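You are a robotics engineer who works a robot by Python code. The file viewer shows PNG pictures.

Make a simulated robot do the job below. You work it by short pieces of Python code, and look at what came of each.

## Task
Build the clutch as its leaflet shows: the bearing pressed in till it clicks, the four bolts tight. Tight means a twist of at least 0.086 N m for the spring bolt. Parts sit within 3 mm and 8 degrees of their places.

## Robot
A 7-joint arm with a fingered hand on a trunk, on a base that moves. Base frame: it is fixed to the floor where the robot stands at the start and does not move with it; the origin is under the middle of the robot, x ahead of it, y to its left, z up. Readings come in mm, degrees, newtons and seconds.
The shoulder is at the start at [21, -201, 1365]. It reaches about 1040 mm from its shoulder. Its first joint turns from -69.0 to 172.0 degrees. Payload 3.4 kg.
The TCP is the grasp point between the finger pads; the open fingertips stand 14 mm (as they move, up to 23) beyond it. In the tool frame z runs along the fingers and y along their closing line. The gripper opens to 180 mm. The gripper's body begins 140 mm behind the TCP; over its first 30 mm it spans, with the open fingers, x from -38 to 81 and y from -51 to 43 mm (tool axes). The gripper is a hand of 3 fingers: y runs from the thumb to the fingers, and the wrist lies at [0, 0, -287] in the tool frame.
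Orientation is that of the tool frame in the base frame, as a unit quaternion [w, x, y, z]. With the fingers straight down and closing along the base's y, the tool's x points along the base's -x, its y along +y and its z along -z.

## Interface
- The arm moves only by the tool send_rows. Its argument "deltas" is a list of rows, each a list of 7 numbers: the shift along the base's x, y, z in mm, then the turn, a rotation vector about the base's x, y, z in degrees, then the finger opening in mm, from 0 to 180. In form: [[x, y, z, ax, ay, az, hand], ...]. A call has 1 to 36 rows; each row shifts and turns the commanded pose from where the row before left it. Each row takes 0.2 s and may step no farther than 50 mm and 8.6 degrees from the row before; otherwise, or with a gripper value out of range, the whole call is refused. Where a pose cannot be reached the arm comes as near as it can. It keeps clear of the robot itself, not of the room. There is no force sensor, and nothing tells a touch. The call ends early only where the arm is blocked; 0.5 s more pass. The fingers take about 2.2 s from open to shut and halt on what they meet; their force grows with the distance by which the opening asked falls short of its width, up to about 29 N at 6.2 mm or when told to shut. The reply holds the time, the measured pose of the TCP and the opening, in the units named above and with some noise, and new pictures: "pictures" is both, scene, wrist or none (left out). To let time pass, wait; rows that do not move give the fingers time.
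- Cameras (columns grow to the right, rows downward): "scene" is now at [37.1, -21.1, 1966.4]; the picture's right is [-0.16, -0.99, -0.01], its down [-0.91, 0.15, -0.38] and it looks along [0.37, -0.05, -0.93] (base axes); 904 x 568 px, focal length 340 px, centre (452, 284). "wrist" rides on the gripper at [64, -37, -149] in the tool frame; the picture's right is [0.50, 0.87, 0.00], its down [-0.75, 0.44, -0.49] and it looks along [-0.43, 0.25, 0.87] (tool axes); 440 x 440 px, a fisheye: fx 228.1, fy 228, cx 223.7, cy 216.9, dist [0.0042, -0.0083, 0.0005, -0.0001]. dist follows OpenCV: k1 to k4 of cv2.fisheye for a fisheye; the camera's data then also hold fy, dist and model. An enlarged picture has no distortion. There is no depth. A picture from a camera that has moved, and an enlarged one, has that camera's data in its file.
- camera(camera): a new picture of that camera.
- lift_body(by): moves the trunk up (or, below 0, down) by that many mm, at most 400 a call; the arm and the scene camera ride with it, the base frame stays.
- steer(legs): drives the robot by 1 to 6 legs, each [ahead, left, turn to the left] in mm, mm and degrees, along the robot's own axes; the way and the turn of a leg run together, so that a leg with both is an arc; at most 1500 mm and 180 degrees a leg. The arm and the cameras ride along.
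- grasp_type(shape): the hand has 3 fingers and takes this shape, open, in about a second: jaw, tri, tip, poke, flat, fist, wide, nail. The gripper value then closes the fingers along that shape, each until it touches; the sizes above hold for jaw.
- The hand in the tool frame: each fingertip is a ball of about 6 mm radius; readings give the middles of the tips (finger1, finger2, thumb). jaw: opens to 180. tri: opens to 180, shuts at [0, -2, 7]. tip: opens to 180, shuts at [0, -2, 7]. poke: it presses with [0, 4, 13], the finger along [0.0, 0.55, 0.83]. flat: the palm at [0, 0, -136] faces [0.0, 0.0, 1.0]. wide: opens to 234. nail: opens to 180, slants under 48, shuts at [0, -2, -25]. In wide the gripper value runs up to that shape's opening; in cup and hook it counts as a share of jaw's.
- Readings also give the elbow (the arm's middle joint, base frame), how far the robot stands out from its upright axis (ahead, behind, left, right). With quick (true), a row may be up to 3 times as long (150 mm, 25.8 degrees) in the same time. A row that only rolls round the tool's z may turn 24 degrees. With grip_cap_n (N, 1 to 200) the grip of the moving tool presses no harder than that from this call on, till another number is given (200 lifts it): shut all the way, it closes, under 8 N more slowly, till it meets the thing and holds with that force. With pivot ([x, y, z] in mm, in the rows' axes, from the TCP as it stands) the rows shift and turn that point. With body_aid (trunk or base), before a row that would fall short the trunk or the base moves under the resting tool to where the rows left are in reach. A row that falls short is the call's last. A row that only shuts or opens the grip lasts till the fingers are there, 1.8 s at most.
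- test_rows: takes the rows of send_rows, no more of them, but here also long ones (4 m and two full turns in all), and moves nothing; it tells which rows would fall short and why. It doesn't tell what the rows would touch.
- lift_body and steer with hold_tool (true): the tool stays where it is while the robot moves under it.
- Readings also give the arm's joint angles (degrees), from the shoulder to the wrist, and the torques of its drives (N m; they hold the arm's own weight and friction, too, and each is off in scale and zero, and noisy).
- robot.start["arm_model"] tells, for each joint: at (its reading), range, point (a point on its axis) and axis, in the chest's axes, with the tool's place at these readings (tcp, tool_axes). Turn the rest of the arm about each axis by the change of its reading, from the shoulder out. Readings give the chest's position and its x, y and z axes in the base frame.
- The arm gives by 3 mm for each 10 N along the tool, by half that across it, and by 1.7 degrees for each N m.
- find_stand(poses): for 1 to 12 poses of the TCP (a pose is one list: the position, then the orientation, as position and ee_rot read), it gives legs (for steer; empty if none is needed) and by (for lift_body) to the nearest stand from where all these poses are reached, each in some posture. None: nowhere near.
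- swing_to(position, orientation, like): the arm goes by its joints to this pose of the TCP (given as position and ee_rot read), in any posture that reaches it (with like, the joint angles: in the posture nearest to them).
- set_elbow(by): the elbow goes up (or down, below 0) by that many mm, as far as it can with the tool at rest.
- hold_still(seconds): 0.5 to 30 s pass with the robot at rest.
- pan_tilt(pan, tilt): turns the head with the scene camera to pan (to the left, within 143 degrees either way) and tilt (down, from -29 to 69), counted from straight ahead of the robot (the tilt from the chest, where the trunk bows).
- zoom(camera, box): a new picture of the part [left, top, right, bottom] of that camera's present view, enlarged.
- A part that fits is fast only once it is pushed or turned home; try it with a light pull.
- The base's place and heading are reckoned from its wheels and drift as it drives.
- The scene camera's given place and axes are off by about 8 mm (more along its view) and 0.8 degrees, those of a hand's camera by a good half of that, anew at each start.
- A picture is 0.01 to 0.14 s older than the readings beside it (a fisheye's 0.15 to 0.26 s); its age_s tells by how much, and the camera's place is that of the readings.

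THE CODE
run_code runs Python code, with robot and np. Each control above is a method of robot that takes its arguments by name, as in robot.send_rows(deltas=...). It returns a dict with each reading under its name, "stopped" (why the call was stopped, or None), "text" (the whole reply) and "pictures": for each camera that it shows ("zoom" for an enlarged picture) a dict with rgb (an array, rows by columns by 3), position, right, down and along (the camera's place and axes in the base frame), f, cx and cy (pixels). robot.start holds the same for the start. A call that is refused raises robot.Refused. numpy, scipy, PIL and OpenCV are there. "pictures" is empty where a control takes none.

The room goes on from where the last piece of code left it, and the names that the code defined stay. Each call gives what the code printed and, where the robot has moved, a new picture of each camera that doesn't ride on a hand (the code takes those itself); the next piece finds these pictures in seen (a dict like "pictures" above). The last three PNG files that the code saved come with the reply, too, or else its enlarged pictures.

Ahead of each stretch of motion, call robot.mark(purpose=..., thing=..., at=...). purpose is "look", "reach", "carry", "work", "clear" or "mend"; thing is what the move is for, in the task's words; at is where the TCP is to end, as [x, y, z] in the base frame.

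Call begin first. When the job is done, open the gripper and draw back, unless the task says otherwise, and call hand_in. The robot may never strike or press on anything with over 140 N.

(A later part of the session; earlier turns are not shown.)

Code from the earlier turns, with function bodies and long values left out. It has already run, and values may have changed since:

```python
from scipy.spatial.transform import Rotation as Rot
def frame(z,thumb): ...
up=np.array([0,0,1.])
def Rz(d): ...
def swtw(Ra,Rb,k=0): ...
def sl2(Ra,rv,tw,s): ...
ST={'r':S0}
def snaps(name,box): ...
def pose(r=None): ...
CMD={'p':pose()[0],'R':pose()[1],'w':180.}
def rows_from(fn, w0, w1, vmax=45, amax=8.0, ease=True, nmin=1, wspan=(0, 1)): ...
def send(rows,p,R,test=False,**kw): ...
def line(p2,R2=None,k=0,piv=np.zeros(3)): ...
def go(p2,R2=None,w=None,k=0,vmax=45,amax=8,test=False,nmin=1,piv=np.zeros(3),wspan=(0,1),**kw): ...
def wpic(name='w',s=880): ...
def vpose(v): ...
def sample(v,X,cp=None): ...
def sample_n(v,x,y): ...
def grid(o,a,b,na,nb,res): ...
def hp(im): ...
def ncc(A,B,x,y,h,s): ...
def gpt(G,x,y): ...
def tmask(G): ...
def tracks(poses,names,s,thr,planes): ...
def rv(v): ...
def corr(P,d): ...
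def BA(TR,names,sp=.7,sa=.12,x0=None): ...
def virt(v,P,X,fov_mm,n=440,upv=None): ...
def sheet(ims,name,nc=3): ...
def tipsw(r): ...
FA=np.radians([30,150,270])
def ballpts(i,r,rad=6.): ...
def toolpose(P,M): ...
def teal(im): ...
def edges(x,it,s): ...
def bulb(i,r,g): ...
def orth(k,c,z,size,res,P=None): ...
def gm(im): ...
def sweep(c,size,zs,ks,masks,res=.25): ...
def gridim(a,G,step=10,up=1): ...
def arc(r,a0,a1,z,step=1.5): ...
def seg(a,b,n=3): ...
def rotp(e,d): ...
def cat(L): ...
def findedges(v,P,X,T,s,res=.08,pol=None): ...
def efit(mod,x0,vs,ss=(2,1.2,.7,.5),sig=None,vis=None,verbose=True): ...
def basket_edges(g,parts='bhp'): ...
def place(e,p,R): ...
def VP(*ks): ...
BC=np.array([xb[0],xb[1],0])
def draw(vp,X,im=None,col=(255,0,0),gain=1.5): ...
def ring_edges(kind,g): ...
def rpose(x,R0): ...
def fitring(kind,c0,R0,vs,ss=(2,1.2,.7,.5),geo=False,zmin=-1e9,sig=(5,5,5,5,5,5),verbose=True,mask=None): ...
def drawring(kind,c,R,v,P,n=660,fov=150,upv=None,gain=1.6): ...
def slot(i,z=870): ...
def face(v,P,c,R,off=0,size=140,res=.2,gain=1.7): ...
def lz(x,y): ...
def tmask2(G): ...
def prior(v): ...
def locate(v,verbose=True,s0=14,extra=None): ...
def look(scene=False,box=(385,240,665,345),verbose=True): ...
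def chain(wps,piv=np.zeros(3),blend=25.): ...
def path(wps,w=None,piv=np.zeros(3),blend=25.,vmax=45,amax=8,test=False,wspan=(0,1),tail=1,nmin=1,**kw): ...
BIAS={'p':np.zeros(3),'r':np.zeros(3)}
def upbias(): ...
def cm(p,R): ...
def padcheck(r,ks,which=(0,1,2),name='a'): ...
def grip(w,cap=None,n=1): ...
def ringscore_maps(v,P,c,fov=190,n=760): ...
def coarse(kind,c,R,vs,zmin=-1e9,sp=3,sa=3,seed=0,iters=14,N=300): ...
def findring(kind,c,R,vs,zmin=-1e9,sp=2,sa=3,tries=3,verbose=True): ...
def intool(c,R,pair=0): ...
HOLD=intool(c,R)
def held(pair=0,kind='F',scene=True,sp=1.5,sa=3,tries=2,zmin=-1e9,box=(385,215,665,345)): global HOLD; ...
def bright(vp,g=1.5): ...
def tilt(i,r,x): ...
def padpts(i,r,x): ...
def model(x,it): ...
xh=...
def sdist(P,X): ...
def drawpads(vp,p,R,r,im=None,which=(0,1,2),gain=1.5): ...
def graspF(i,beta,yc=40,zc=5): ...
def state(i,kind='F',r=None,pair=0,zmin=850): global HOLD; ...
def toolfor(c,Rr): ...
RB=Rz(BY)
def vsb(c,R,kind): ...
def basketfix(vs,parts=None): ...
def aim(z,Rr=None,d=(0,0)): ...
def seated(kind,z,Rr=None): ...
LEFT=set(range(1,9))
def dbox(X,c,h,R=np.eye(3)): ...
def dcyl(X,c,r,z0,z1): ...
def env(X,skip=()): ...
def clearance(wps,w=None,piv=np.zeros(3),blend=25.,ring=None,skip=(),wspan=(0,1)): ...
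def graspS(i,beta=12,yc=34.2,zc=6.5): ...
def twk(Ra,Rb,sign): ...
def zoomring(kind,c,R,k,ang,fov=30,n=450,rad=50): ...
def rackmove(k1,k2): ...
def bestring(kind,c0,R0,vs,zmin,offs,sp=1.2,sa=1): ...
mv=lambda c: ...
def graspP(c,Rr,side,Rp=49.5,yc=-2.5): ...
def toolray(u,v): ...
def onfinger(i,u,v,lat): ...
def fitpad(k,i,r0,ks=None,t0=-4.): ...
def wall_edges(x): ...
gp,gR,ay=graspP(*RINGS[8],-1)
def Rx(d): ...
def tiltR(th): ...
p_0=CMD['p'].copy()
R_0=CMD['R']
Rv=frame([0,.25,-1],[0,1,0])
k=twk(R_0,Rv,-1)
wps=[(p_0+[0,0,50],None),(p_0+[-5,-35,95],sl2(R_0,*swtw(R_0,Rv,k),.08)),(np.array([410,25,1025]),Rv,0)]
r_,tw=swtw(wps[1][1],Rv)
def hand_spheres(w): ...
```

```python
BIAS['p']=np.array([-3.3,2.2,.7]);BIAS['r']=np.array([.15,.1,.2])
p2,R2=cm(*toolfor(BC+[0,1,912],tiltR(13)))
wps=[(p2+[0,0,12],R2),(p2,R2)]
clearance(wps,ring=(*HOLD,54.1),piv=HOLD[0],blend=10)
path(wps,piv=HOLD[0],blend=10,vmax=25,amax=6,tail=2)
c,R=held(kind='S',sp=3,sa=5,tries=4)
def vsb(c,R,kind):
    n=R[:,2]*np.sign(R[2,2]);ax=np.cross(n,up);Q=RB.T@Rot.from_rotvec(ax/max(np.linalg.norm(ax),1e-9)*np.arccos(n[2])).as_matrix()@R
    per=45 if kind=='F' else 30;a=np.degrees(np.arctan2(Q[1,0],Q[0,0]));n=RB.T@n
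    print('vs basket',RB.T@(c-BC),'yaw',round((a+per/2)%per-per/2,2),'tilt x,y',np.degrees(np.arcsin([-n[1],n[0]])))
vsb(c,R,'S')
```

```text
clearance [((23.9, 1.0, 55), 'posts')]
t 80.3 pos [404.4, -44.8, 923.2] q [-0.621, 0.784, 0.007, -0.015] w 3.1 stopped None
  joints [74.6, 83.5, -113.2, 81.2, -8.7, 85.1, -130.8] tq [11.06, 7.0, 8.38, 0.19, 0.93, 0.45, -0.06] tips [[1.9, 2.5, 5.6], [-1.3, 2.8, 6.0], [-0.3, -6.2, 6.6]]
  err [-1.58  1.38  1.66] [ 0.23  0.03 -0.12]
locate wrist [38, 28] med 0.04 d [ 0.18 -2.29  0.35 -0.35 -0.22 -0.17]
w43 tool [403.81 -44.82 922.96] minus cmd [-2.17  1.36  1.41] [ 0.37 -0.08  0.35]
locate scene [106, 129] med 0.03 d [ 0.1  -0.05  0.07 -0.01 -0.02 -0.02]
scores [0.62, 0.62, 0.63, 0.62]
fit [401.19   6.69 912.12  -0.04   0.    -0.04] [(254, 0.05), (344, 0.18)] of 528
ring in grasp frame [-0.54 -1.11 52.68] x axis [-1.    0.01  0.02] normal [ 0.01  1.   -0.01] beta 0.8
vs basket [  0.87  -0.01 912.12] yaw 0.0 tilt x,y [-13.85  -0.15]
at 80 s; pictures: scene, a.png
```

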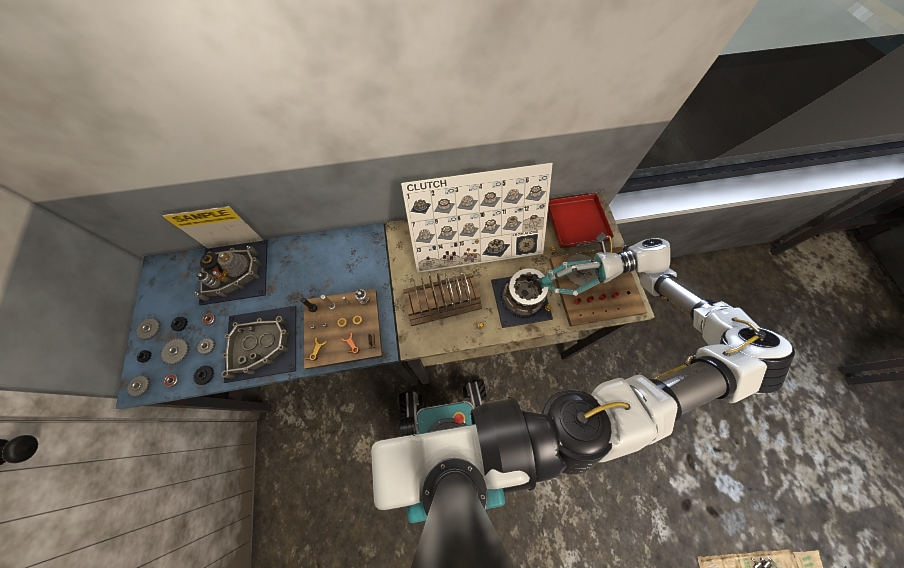

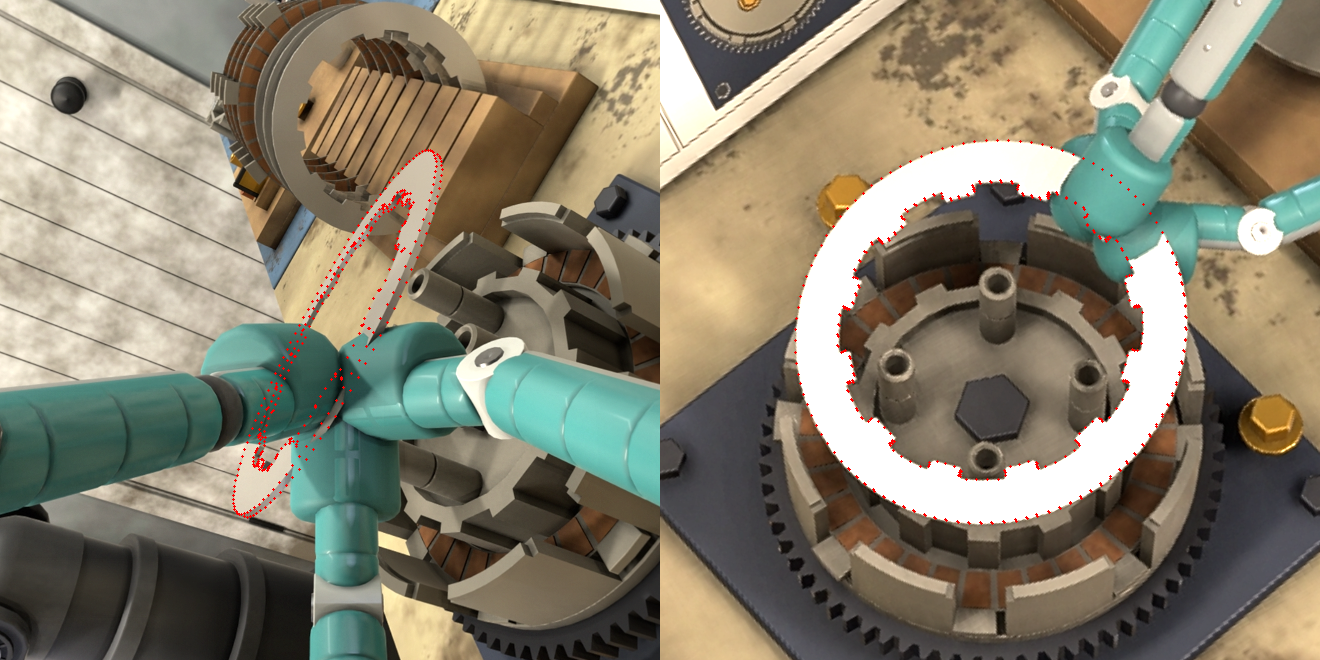

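```python
upbias()
def aimT(z,th,dl,dx=0): return cm(*toolfor(BC+RB@[dx,dl,0]+[0,0,z],tiltR(th)))
wps=[aimT(876.5,17,1.8)]
clearance(wps,ring=(*HOLD,54.1),piv=HOLD[0])
path(wps,piv=HOLD[0],vmax=14,tail=2)
c,R=held(kind='S');vsb(c,R,'S');basketfix(VP(ST['k'],ST['ks']))
```

```text
clearance [((-7.8, 1.0, 55), 'basket'), ((5.8, 1.0, 28), 'posts')]
t 81.6 pos [404.2, -43.2, 888.6] q [-0.599, 0.8, 0.007, -0.016] w 3.1 stopped None
  joints [72.5, 82.2, -113.5, 80.3, -10.3, 82.1, -132.5] tq [10.82, 7.3, 8.69, 0.0, 0.78, 0.46, 0.01] tips [[1.9, 2.5, 5.6], [-1.3, 2.8, 6.0], [-0.3, -6.2, 6.6]]
  err [-0.94  1.82 -0.46] [ 0.26  0.12 -0.04]
locate wrist [35, 4] med 0.03 d [-0.85 -0.66 -0.97 -0.12 -0.26 -0.49]
w44 tool [402.59 -42.76 890.31] minus cmd [-2.55  2.26  1.25] [ 0.52 -0.09  0.24]
locate scene [107, 129] med 0.03 d [-0.04 -0.05  0.09 -0.01 -0.02 -0.02]
scores [0.59, 0.59]
fit [399.44   9.   876.32  -0.1   -0.01  -0.11] [(230, 0.11), (338, 0.2)] of 528
ring in grasp frame [-1.12 -0.91 53.68] x axis [-1.    0.01  0.01] normal [ 0.01  1.   -0.01] beta 0.7
vs basket [ -0.82   2.34 876.32] yaw 0.14 tilt x,y [-16.74  -0.09]
basket seen at [-0.06 -0.06 -0.01 -0.07]
at 82 s; pictures: scene, a.png
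```

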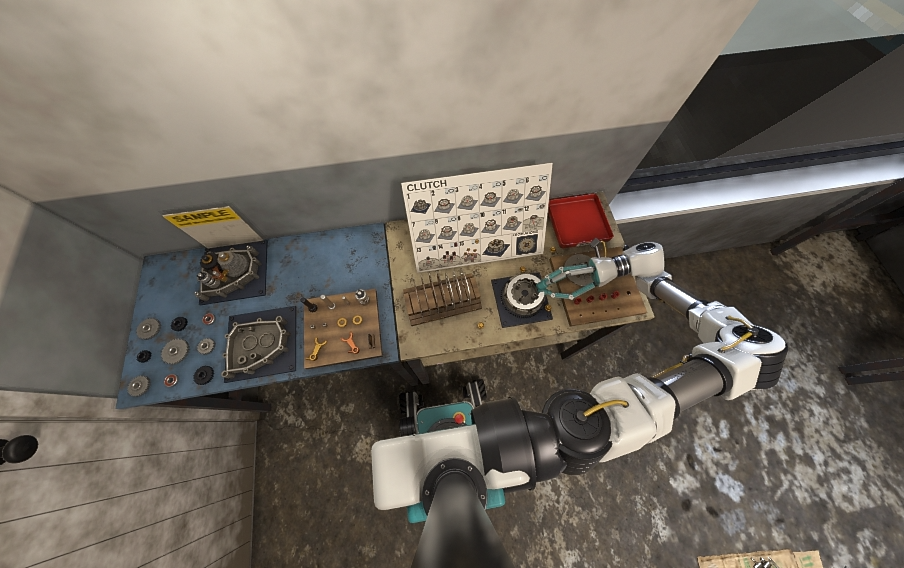

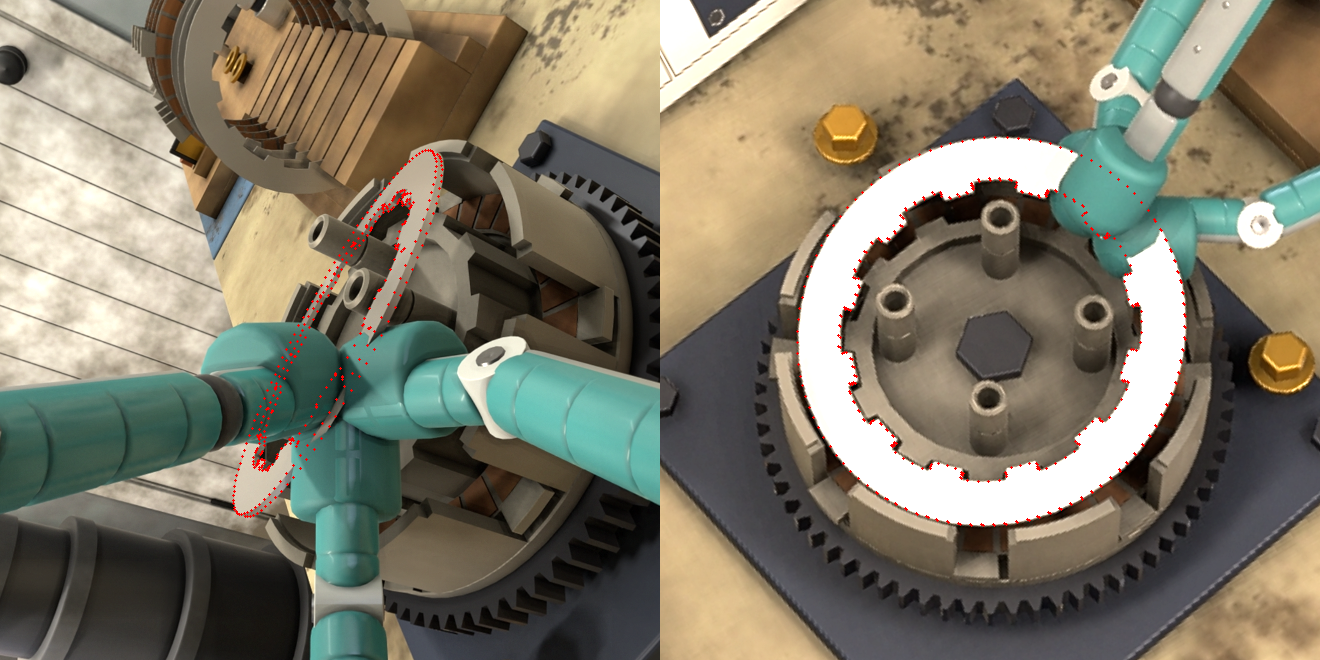

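```python
upbias()
path([aimT(874.5,17,1.9),aimT(868,17,1.8)],piv=HOLD[0],vmax=4,blend=1,tail=2)
c,R=held(kind='S',sp=1,sa=1.5);vsb(c,R,'S');basketfix(VP(ST['k']))
```

```text
t 83.0 pos [404.2, -44.0, 881.3] q [-0.598, 0.801, 0.009, -0.013] w 3.1 stopped None
  joints [71.7, 81.5, -113.6, 79.5, -9.8, 82.0, -133.8] tq [10.57, 7.85, 8.19, -0.31, 0.92, 0.48, -0.1] tips [[1.8, 2.9, 5.0], [-1.3, 2.8, 6.0], [-0.3, -6.2, 6.6]]
  err [-2.01  5.53 -0.75] [ 0.34  0.08 -0.05]
locate wrist [34, 2] med 0.04 d [-0.31 -0.95 -0.33 -0.24 -0.09 -0.29]
w45 tool [403.18 -43.34 882.19] minus cmd [-3.03  6.19  0.14] [0.37 0.02 0.28]
locate scene [108, 129] med 0.03 d [ 0.03 -0.03  0.05 -0.01 -0.02 -0.02]
scores [0.58, 0.58]
fit [400.33   7.87 868.99  -0.02   0.02   0.01] [(228, 0.06), (340, 0.19)] of 528
ring in grasp frame [-0.9  -1.87 52.92] x axis [-1.    0.01  0.01] normal [0.01 1.   0.01] beta 0.3
vs basket [  0.04   1.19 868.99] yaw 0.38 tilt x,y [-16.17  -0.44]
basket seen at [-0.18 -0.01 -0.09 -0.06]
at 83 s; pictures: scene, a.png
```

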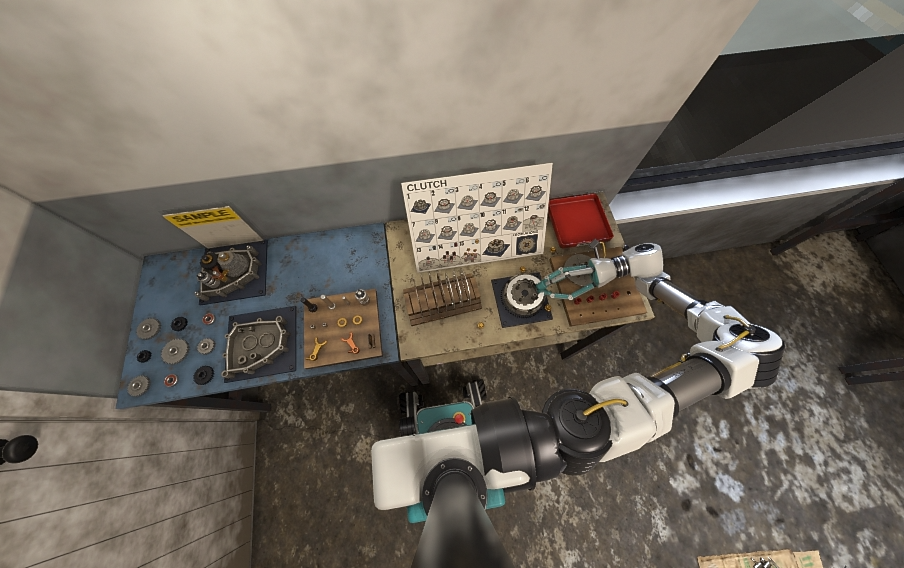

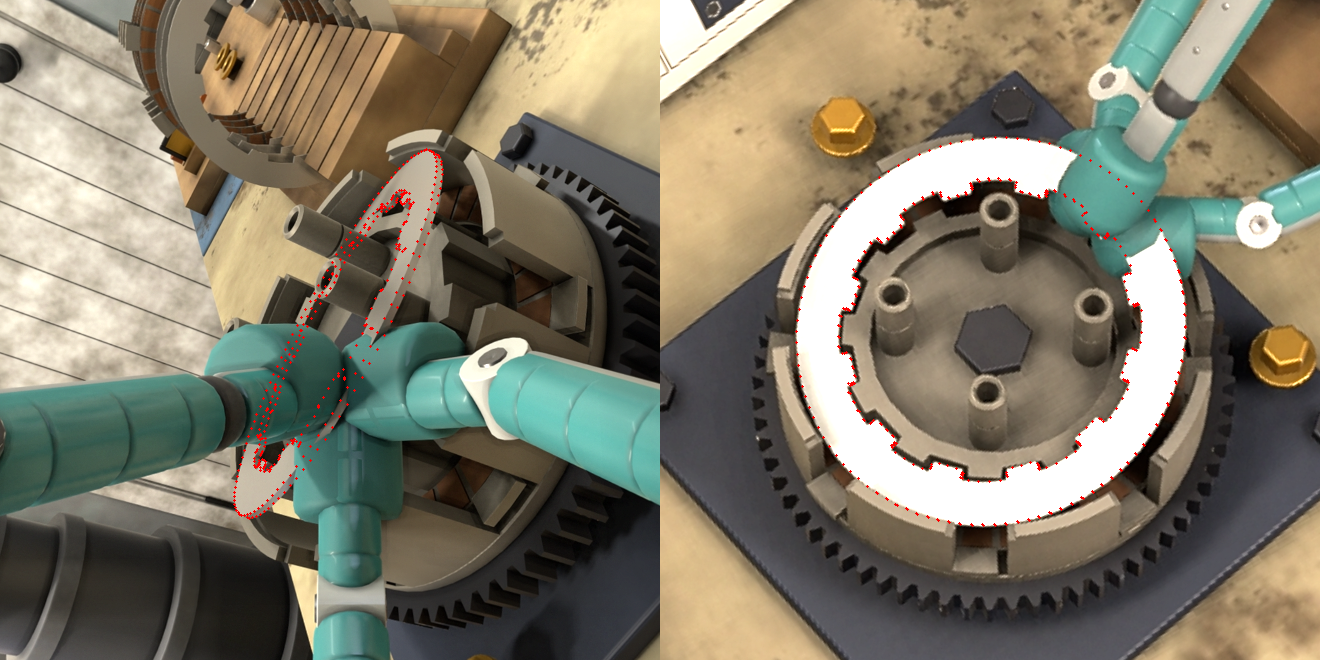

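```python
import inspect
print(np.linalg.svd(CMD['R'])[1], np.linalg.svd(HOLD[1])[1], np.linalg.svd(ST['R'])[1])
```

```text
[1.25 1.19 1.08] [1. 1. 1.] [1. 1. 1.]
at 83 s; pictures: none, as the robot has not moved
```

```python
def onm(R): return Rot.from_matrix(R).as_matrix()
_chain=chain
def chain(wps,piv=np.zeros(3),blend=25.):
    CMD['R']=onm(CMD['R']);f=_chain([(w[0],None if w[1] is None else onm(w[1]),*w[2:]) for w in wps],piv,blend)
    def fn(s):
        p,R=f(s);return p,onm(R)
    return fn
CMD['p'],CMD['R']=cm(ST['p'],onm(ST['R']));CMD['R']=onm(CMD['R'])
print(CMD)
robot.mark(purpose='clear',thing='steel plate',at=[403,-85,890])
r=send([[0,0,0,0,0,0,11]],CMD['p'],CMD['R'])
print(r['fingertips'],r['width'])
c,R=held(kind='S',sp=1.5,sa=2);vsb(c,R,'S')
```

```text
{'p': array([405.73, -45.6 , 880.94]), 'R': array([[ 1.  , -0.  , -0.03],
       [ 0.03, -0.29,  0.96],
       [-0.01, -0.96, -0.29]]), 'w': 0.0}
t 84.1 pos [404.3, -44.0, 881.7] q [-0.597, 0.802, 0.009, -0.013] w 10.5 stopped None
  joints [71.7, 81.5, -113.5, 79.5, -9.8, 82.0, -133.7] tq [10.36, 8.26, 7.5, -0.2, 0.43, 0.16, -0.05] tips [[4.8, 4.5, 5.9], [-5.8, 4.4, 6.2], [0.1, -9.8, 6.1]]
  err [-1.43  1.6   0.76] [ 0.32 -0.04 -0.08]
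[[4.8, 4.5, 5.9], [-5.8, 4.4, 6.2], [0.1, -9.8, 6.1]] 10.5
locate wrist [33, 2] med 0.03 d [ 0.47 -0.91  0.08 -0.25 -0.08 -0.28]
w46 tool [403.45 -43.29 881.63] minus cmd [-2.28  2.31  0.7 ] [ 0.48 -0.1   0.25]
locate scene [109, 129] med 0.03 d [-0.   -0.07  0.07 -0.01 -0.02 -0.02]
scores [0.53, 0.53]
fit [400.02   9.01 864.46   0.16  -0.03   0.49] [(214, 0.06), (330, 0.19)] of 528
ring in grasp frame [-1.41  1.59 55.11] x axis [-1.    0.02 -0.01] normal [ 0.02  1.   -0.09] beta 5.2
vs basket [ -0.25   2.34 864.46] yaw 1.33 tilt x,y [-21.69  -0.89]
at 84 s; pictures: scene, a.png
```

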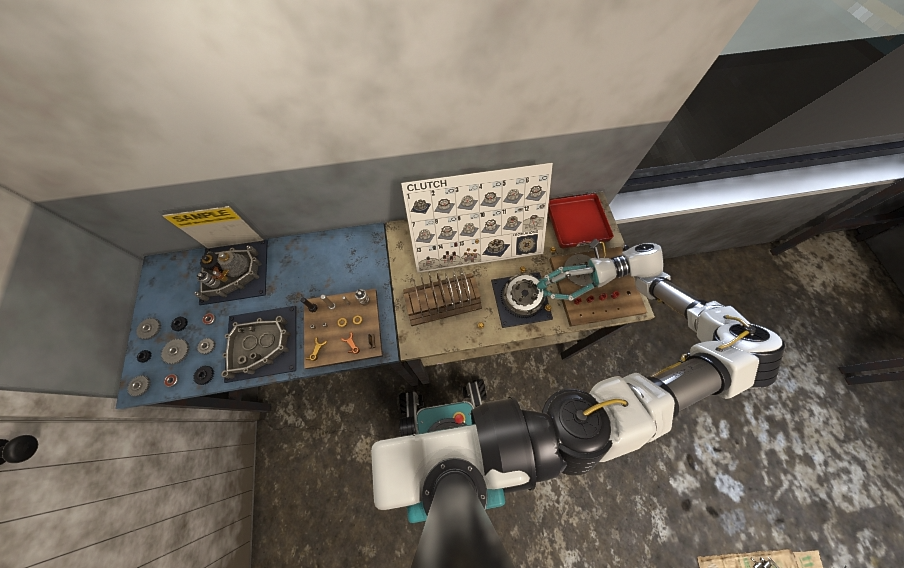

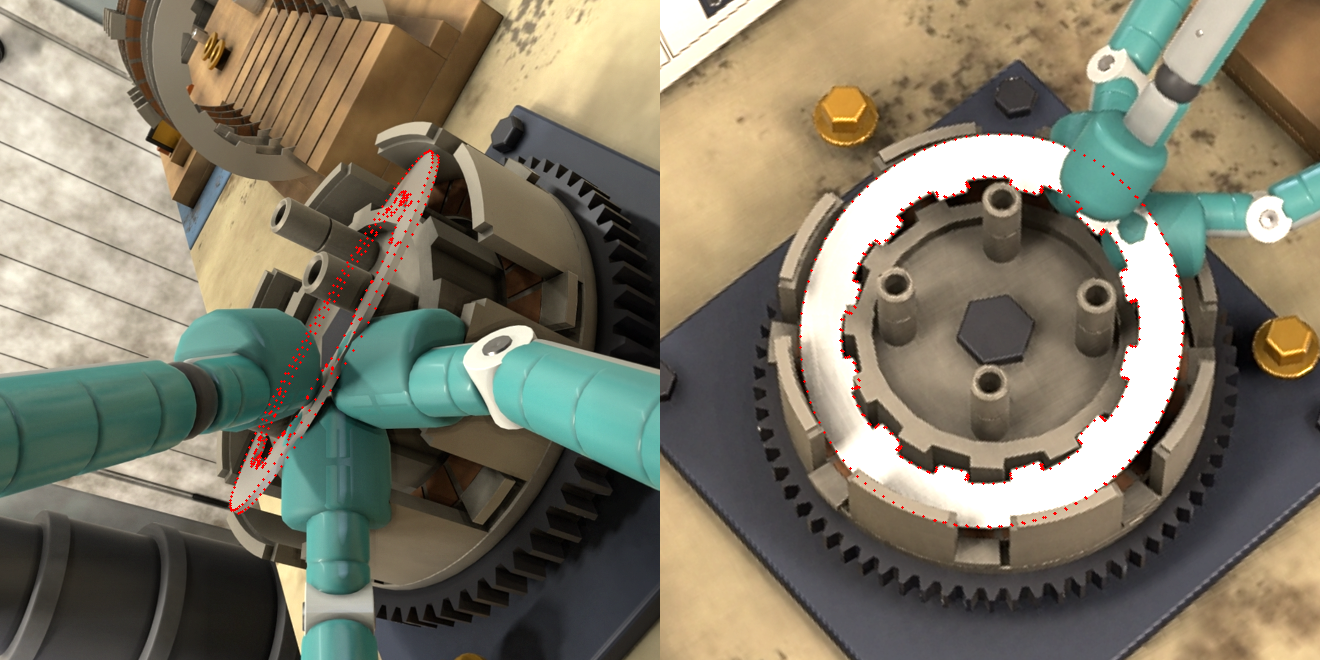

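```python
robot.mark(purpose='clear',thing='steel plate',at=[403,-90,905])
rows=[[0,-32,2,0,0,0,12],[0,-12,10,0,0,0,14],[0,-2,12,0,0,0,16],[0,0,0,0,0,0,16]]
p=CMD['p']+np.array(rows)[:,:3].sum(0)
send(rows,p,CMD['R'])
look(True)
seated('S',845.3)
```

```text
t 85.2 pos [405.5, -90.9, 903.7] q [-0.597, 0.802, 0.009, -0.013] w 14.9 stopped None
  joints [72.2, 82.4, -111.5, 72.8, -10.8, 89.8, -132.7] tq [11.18, 8.65, 8.39, -0.61, 0.83, 0.5, 0.0] tips [[11.9, 6.9, 6.9], [-11.9, 7.1, 7.8], [-0.1, -13.9, 6.9]]
  err [-0.23  0.7  -1.24] [ 0.32 -0.04 -0.08]
locate wrist [43, 16] med 0.06 d [ 2.46 -0.94  1.36 -0.2  -0.06 -0.13]
w47 tool [404.46 -89.27 902.03] minus cmd [-1.27  2.32 -2.91] [ 0.36 -0.07  0.18]
locate scene [117, 54] med 0.03 d [ 0.1  -0.05  0.08 -0.01 -0.03 -0.02]
scores [0.4, 0.4]
fit [401.3    6.2  848.99   0.19  -0.5    0.09] [(225, 0.2)] of 528
vs basket [  0.97  -0.5  848.99] yaw 2.13 tilt x,y [-4.82  4.02]
at 85 s; pictures: scene, a.png
```

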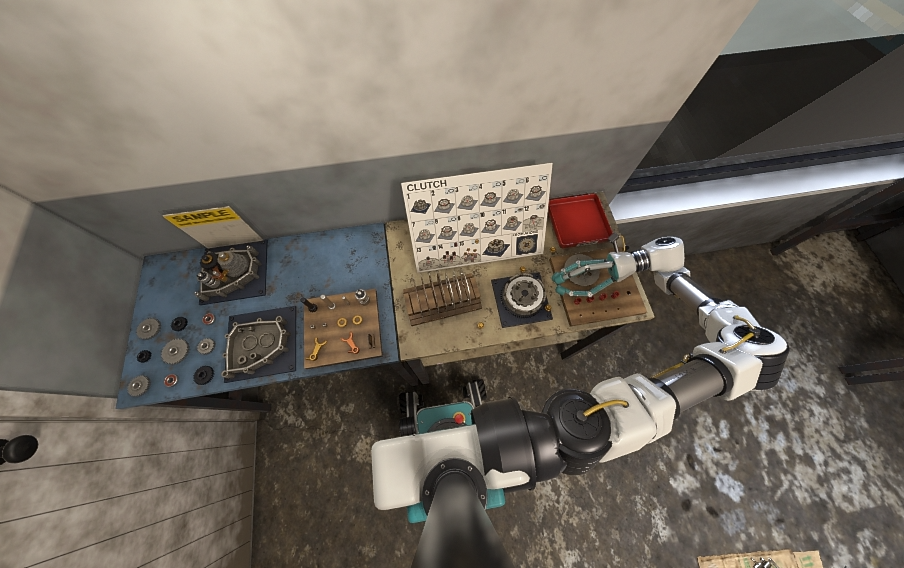

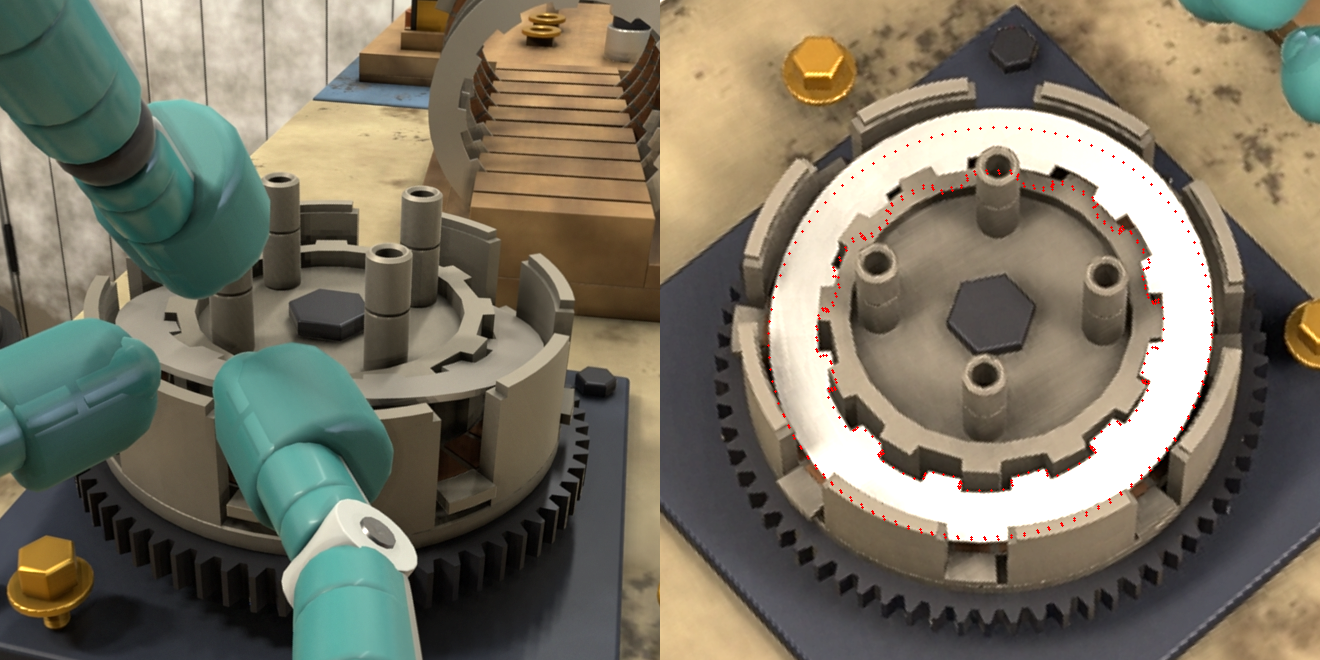

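```python
vs=VP(ST['k'],ST['ks'])
c,R=findring('S',BC+[0,0.5,855.5],RB@Rx(-11),vs,sp=1,sa=1.5,tries=3);vsb(c,R,'S')
cS,RS=c,R
ims=[drawring('S',c,R,*vs[0],fov=130,upv=up,gain=1.3),drawring('S',c,R,*vs[1],fov=130,upv=up,gain=.9),
 bright(virt(*vs[0],BC+[0,-38,862],70,660,up),1.3),bright(virt(*vs[1],BC+[0,-30,862],80,660,up),.9)]
sheet(ims,'a',2)
```

```text
scores [0.49, 0.49, 0.49]
fit [400.41   6.89 856.15   0.5    0.04  -0.29] [(191, 0.08), (329, 0.19)] of 528
vs basket [  0.09   0.21 856.15] yaw 1.39 tilt x,y [-12.16   0.4 ]
at 85 s; pictures: a.png
```

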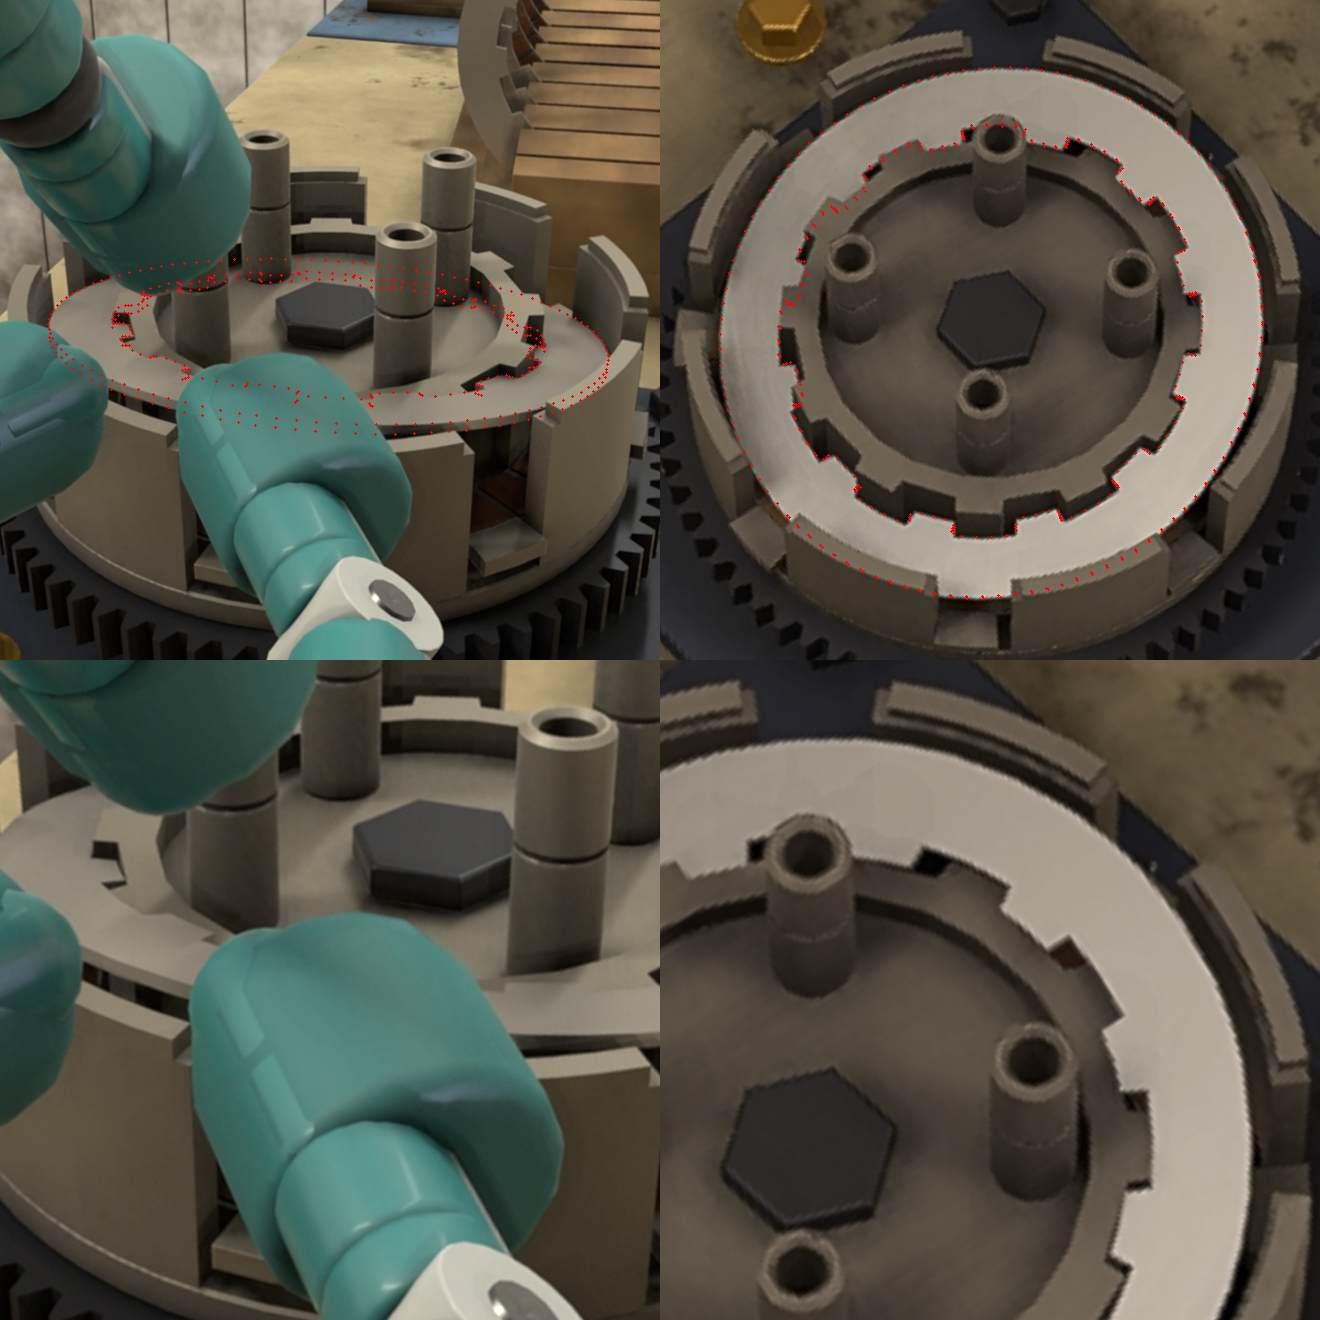

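```python
G=frame([0,0,-1],RB[:,1]);pT=BC+RB@[0,-39.5,0]
print(BC)
BIAS['p']=np.array([-3,2.2,.7]);BIAS['r']=np.array([.25,.1,.3])
wp=[(*cm(pT+[0,-8,912],G),),(*cm(pT+[0,0,892],G),)]
clearance(wp,16,blend=12)
path(wp,16,blend=12,test=True)
```

```text
[400.32   6.68   0.  ]
clearance [((-8.6, 1.0, 28), 'posts'), ((11.1, 1.0, 28), 'basket')]
12 every row is in reach
fingertips at the last pose, as now bent (base frame): [[414.0, -41.0, 885.0], [390.0, -42.0, 884.0], [402.0, -20.0, 885.0]]
at 85 s; pictures: scene
```

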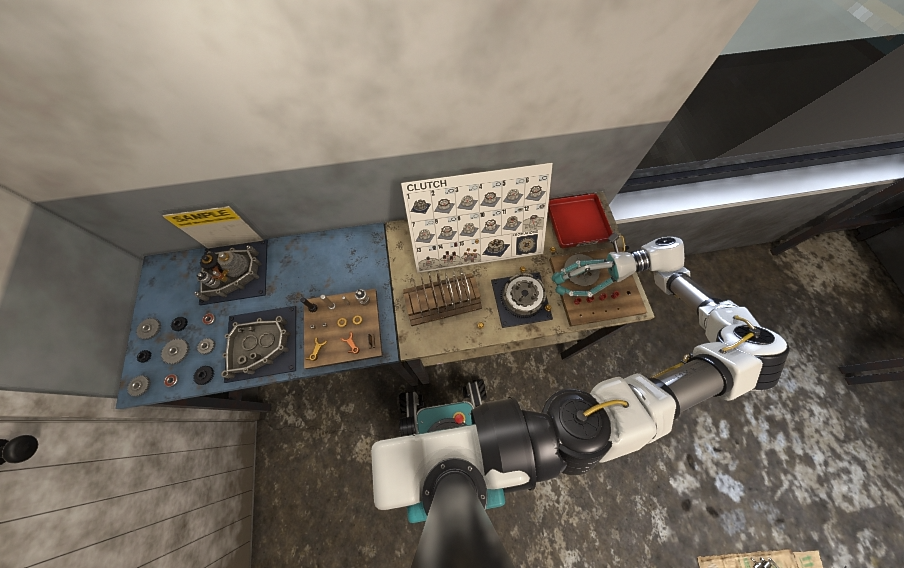

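```python
robot.mark(purpose='mend',thing='steel plate',at=[401,-33,874])
path(wp,16,blend=12,tail=2)
look(True);upbias();print(BIAS)
tips=ST['p']+np.array(ST['r']['fingertips'])@ST['R'].T;print((tips-BC)@RB)
vs=VP(ST['k'],ST['ks'])
sheet([bright(virt(*vs[0],BC+[0,-30,865],130,660,up),1.3),bright(virt(*vs[1],BC+[0,0,862],160,660,up),1.)],'a',2)
```

```text
t 87.9 pos [402.5, -33.5, 893.5] q [0.0, 1.0, 0.01, 0.001] w 14.9 stopped None
  joints [93.3, 78.7, -95.2, 116.9, -92.6, 85.6, -52.7] tq [12.29, -0.34, 9.29, 1.37, 0.77, -0.19, 0.01] tips [[12.1, 7.0, 8.7], [-11.9, 7.1, 7.8], [-0.1, -13.9, 6.9]]
  err [-1.7   1.51  2.2 ] [ 0.25 -0.01  0.17]
locate wrist [42, 0] med 0.03 d [ 0.21  0.54 -2.89 -0.02  0.01 -0.52]
w48 tool [402.52 -34.22 895.42] minus cmd [-1.68  0.79  4.12] [0.49 0.02 0.61]
locate scene [108, 53] med 0.03 d [ 0.17 -0.19  0.08 -0.02 -0.03 -0.01]
{'p': array([-1.68,  0.79,  4.12]), 'r': array([0.49, 0.02, 0.61])}
[[ 13.44 -47.83 886.71]
 [-10.56 -48.07 887.57]
 [  1.13 -27.01 888.57]]
at 88 s; pictures: scene, a.png
```

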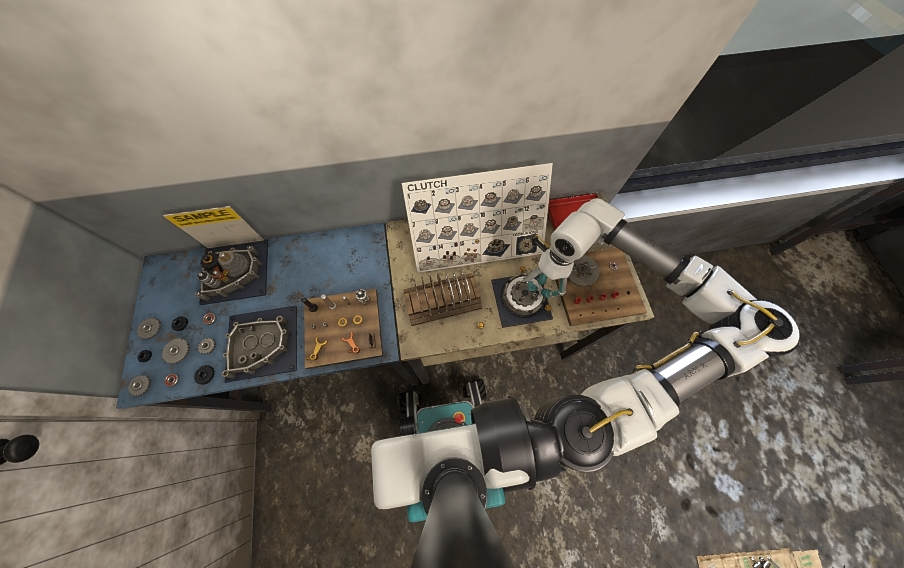

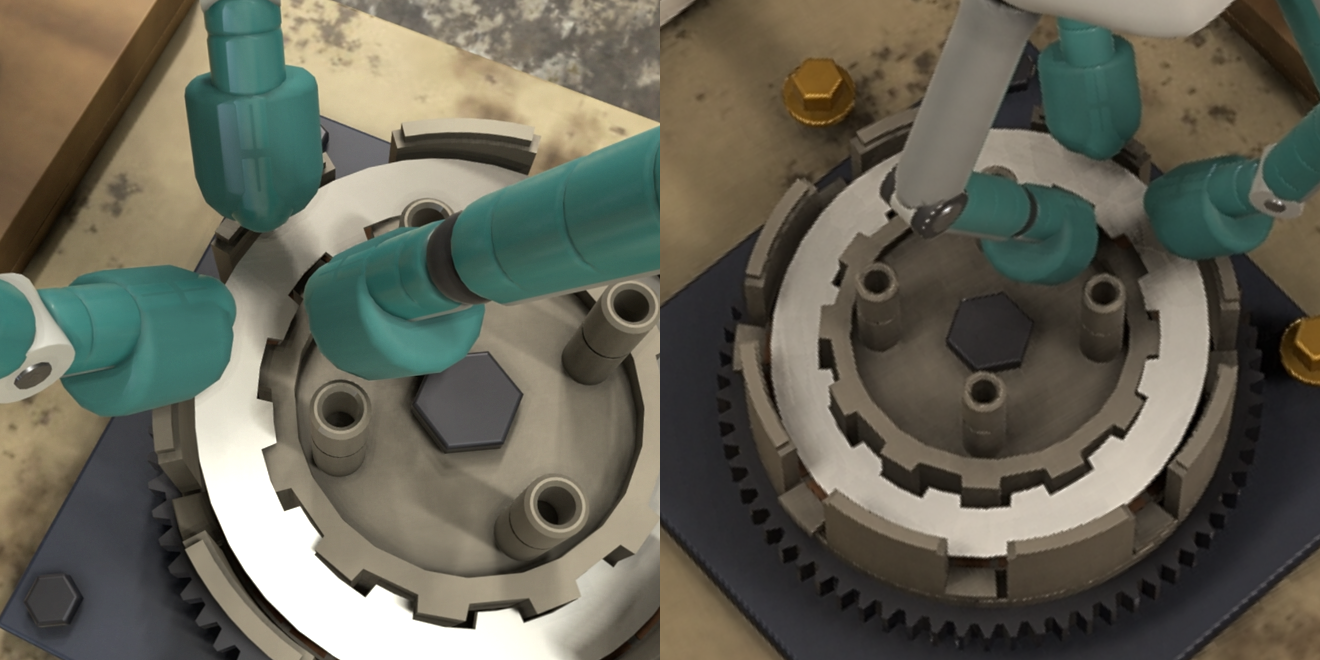

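```python
look(False);upbias();print(BIAS)
robot.mark(purpose='mend',thing='steel plate',at=[401,-33,875])
path([cm(pT+[0,0,875],G)],16,vmax=7,tail=2)
look(True)
tips=ST['p']+np.array(ST['r']['fingertips'])@ST['R'].T;print((tips-BC)@RB)
vs=VP(ST['k'],ST['ks'])
sheet([bright(virt(*vs[0],BC+[0,-30,865],130,660,up),1.3),bright(virt(*vs[1],BC+[0,0,862],160,660,up),1.)],'a',2)
```

```text
locate wrist [42, 0] med 0.03 d [ 0.21  0.54 -2.89 -0.02  0.01 -0.52]
w49 tool [402.53 -34.22 895.42] minus cmd [-1.68  0.79  4.12] [0.49 0.02 0.61]
{'p': array([-1.68,  0.79,  4.12]), 'r': array([0.49, 0.02, 0.61])}
t 89.7 pos [401.9, -34.1, 876.9] q [0.003, 1.0, 0.006, 0.002] w 16.4 stopped None
  joints [91.5, 78.2, -95.8, 116.7, -94.2, 83.8, -51.7] tq [8.63, 0.49, 6.16, 1.52, 0.55, -0.12, -0.03] tips [[12.0, 8.0, 6.2], [-12.0, 6.6, 6.5], [-0.1, -13.9, 6.9]]
  err [-0.98 -0.49  6.02] [ 0.14 -0.22  0.02]
locate wrist [39, 0] med 0.03 d [-1.21  0.02 -1.01  0.02  0.21 -0.42]
w50 tool [401.13 -31.76 876.75] minus cmd [-1.74  1.85  5.86] [ 0.23 -0.16  0.46]
locate scene [107, 51] med 0.03 d [ 0.37 -0.18  0.08 -0.02 -0.04 -0.01]
[[ 11.95 -46.5  870.62]
 [-12.04 -45.04 870.24]
 [ -0.08 -24.57 869.79]]
at 90 s; pictures: scene, a.png
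```

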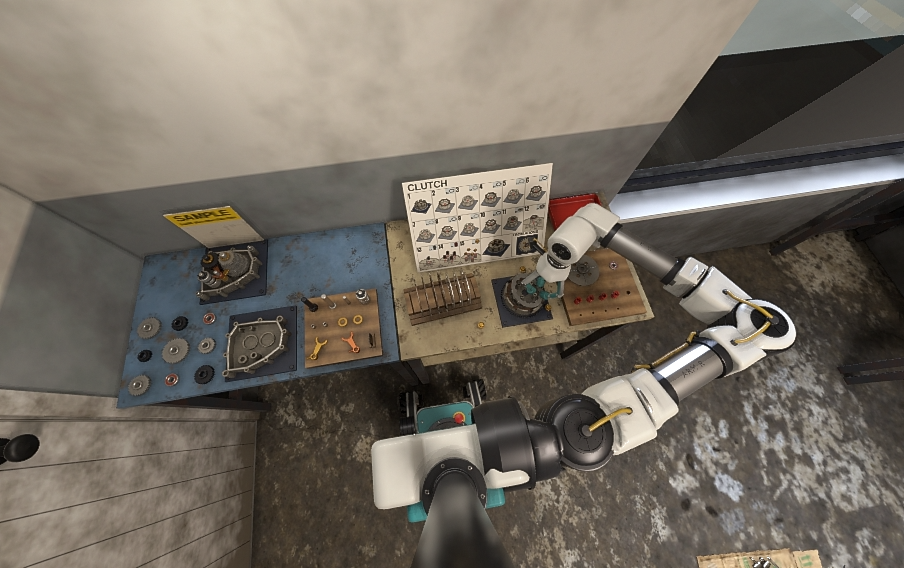

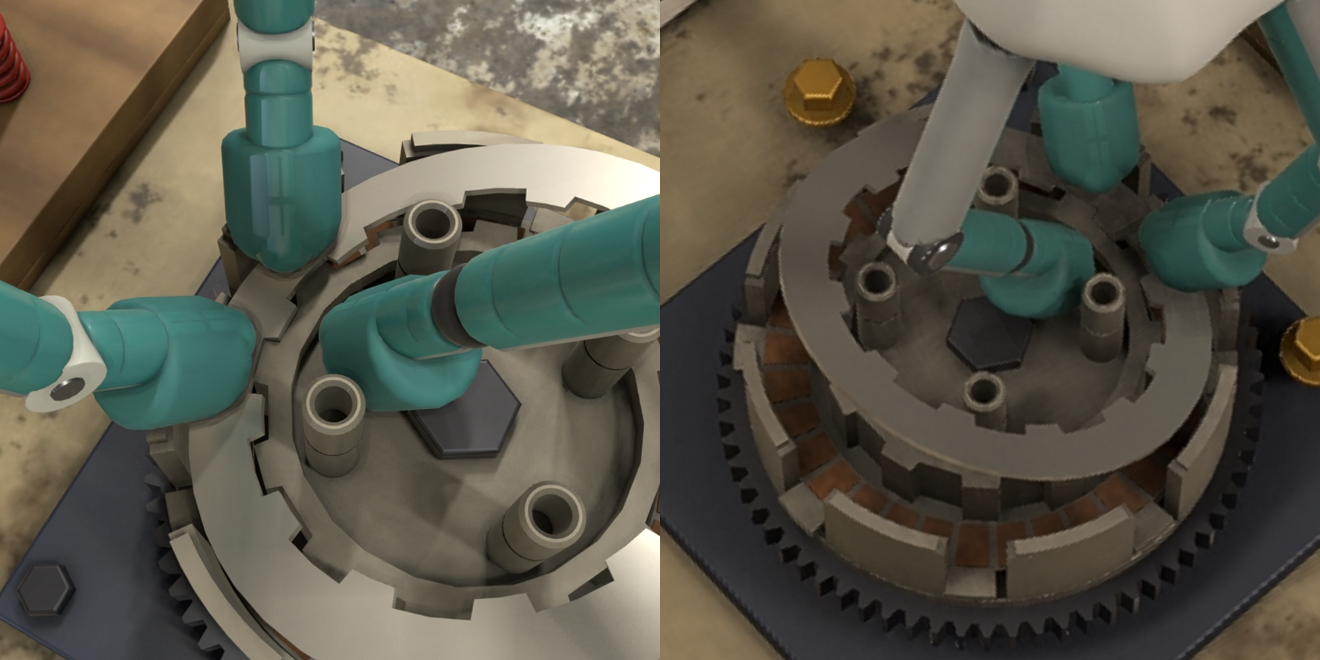

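```python
vs=VP(ST['k'],ST['ks'])
best=None
for th in (6,10,14):
    c,R,s=coarse('S',BC+[0,0,863+41*np.sin(np.radians(th))],RB@Rx(th),vs,-1e9,1.5,2,0,iters=22);print(th,c,s)
    if best is None or s>best[2]: best=(c,R,s)
c,R=fitring('S',best[0],best[1],vs,ss=(.8,.5,.4),sig=(2,)*6);vsb(c,R,'S')
ims=[drawring('S',c,R,*vs[0],fov=130,upv=up,gain=1.3),drawring('S',c,R,*vs[1],fov=130,upv=up,gain=1.6),
 bright(virt(*vs[0],BC+[0,-40,862],60,660,up),1.6),bright(virt(*vs[1],BC+[0,-30,862],80,660,up),1.8)]
sheet(ims,'a',2)
```

```text
6 [400.26   5.16 874.54] 0.3246077551193157
10 [400.5    4.8  876.46] 0.45445583379933085
14 [400.7    4.35 878.37] 0.5248395420160905
fit [400.51   4.2  878.67   0.14  -0.52   0.15] [(223, 0.21), (305, 0.14)] of 528
vs basket [  0.13  -2.48 878.67] yaw 1.44 tilt x,y [23.4  -0.32]
at 90 s; pictures: a.png
```

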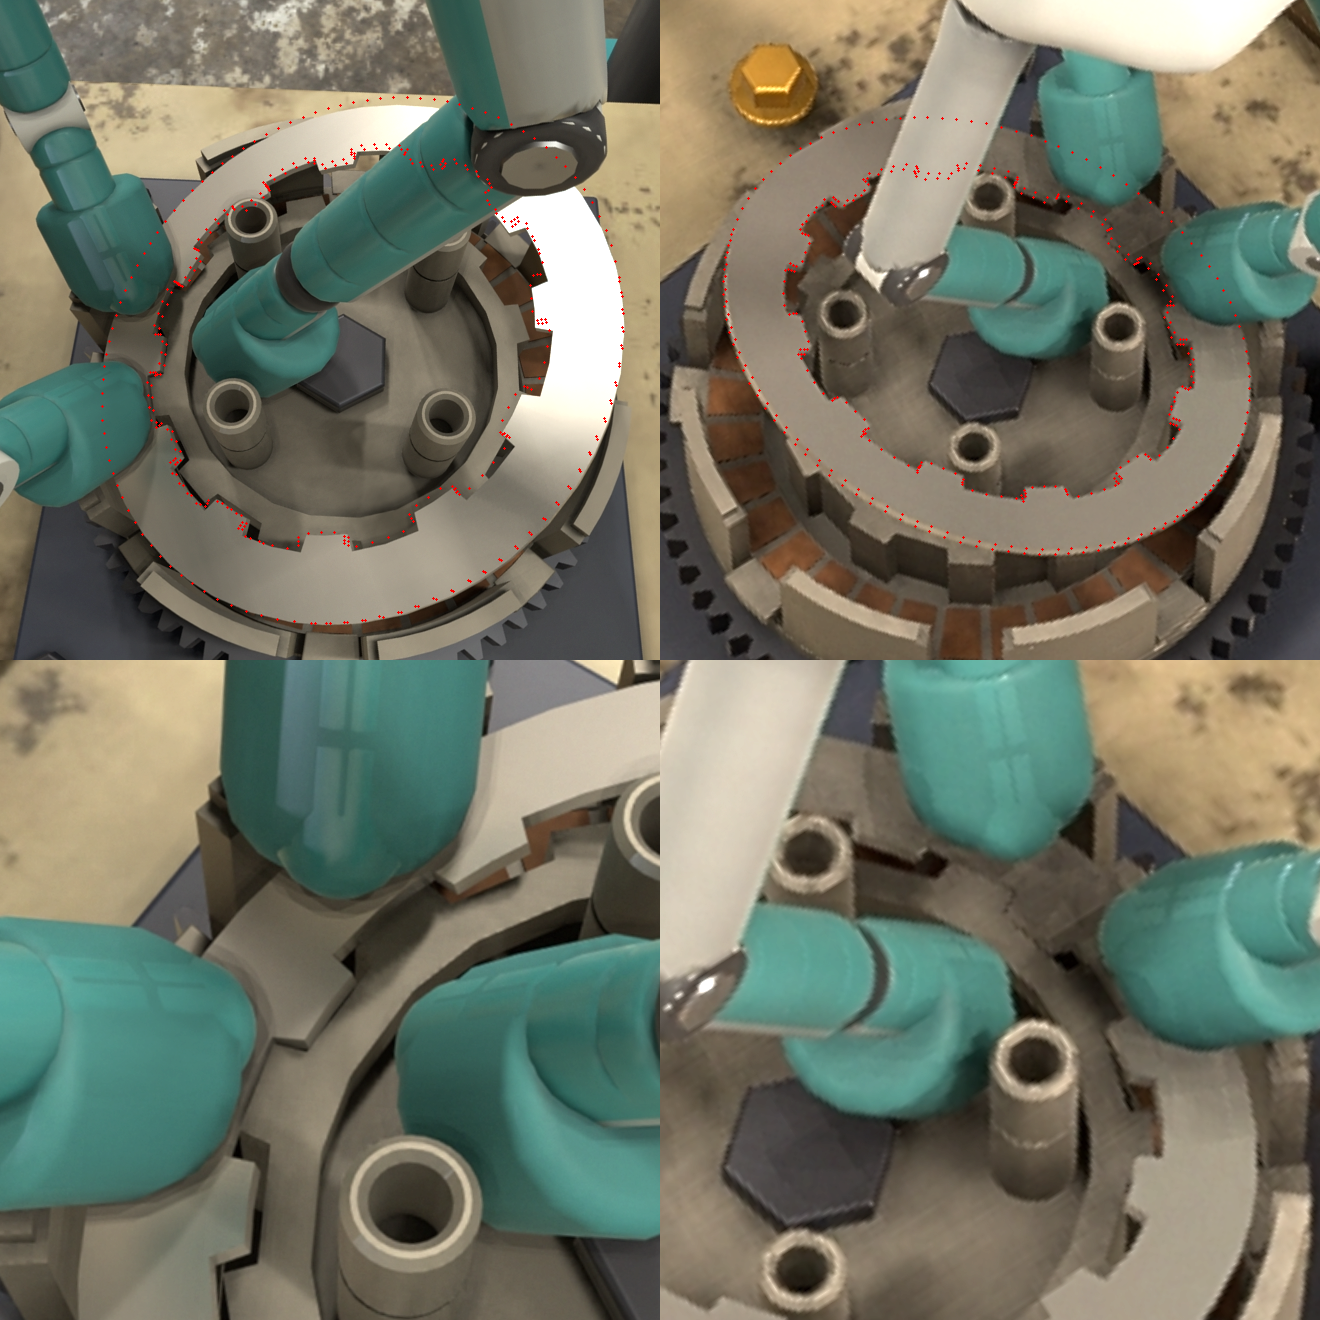

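```python
print(xh)
rr=np.hypot(*np.array(ST['r']['fingertips'])[:,:2].T)
for j in range(3):
    Pp=padpts(j,rr[j],xh)@ST['R'].T+ST['p'];Y=(Pp-c)@R;Yb=(Pp-BC)@RB
    i=Y[:480,2].argmin();print(j,'pad lowest vs ring',Y[i],'basket',Yb[i],'ball',Y[480:,2].min(),'zmin',Yb[:480,2].min(),Yb[480:,2].min())
```

```text
[ -4.56   0.26  10.36  -0.05  -0.08   0.26  11.51   5.63 -20.31   2.65   4.47  -2.88   0.91   2.81   4.9    0.72   6.31]
0 pad lowest vs ring [ 18.4  -49.    -4.85] basket [ 19.84 -45.11 855.06] ball 2.702556727372291 zmin 854.2818923487067 863.5191783246362
1 pad lowest vs ring [-20.46 -47.54  -5.03] basket [-19.05 -44.55 854.87] ball 2.5986489796674963 zmin 854.0987176804322 863.4420978479098
2 pad lowest vs ring [ -0.61 -18.09 -15.26] basket [  0.08 -13.03 857.47] ball -5.745800403423472 zmin 857.1922979292725 863.3868790993645
at 90 s; pictures: none, as the robot has not moved
```

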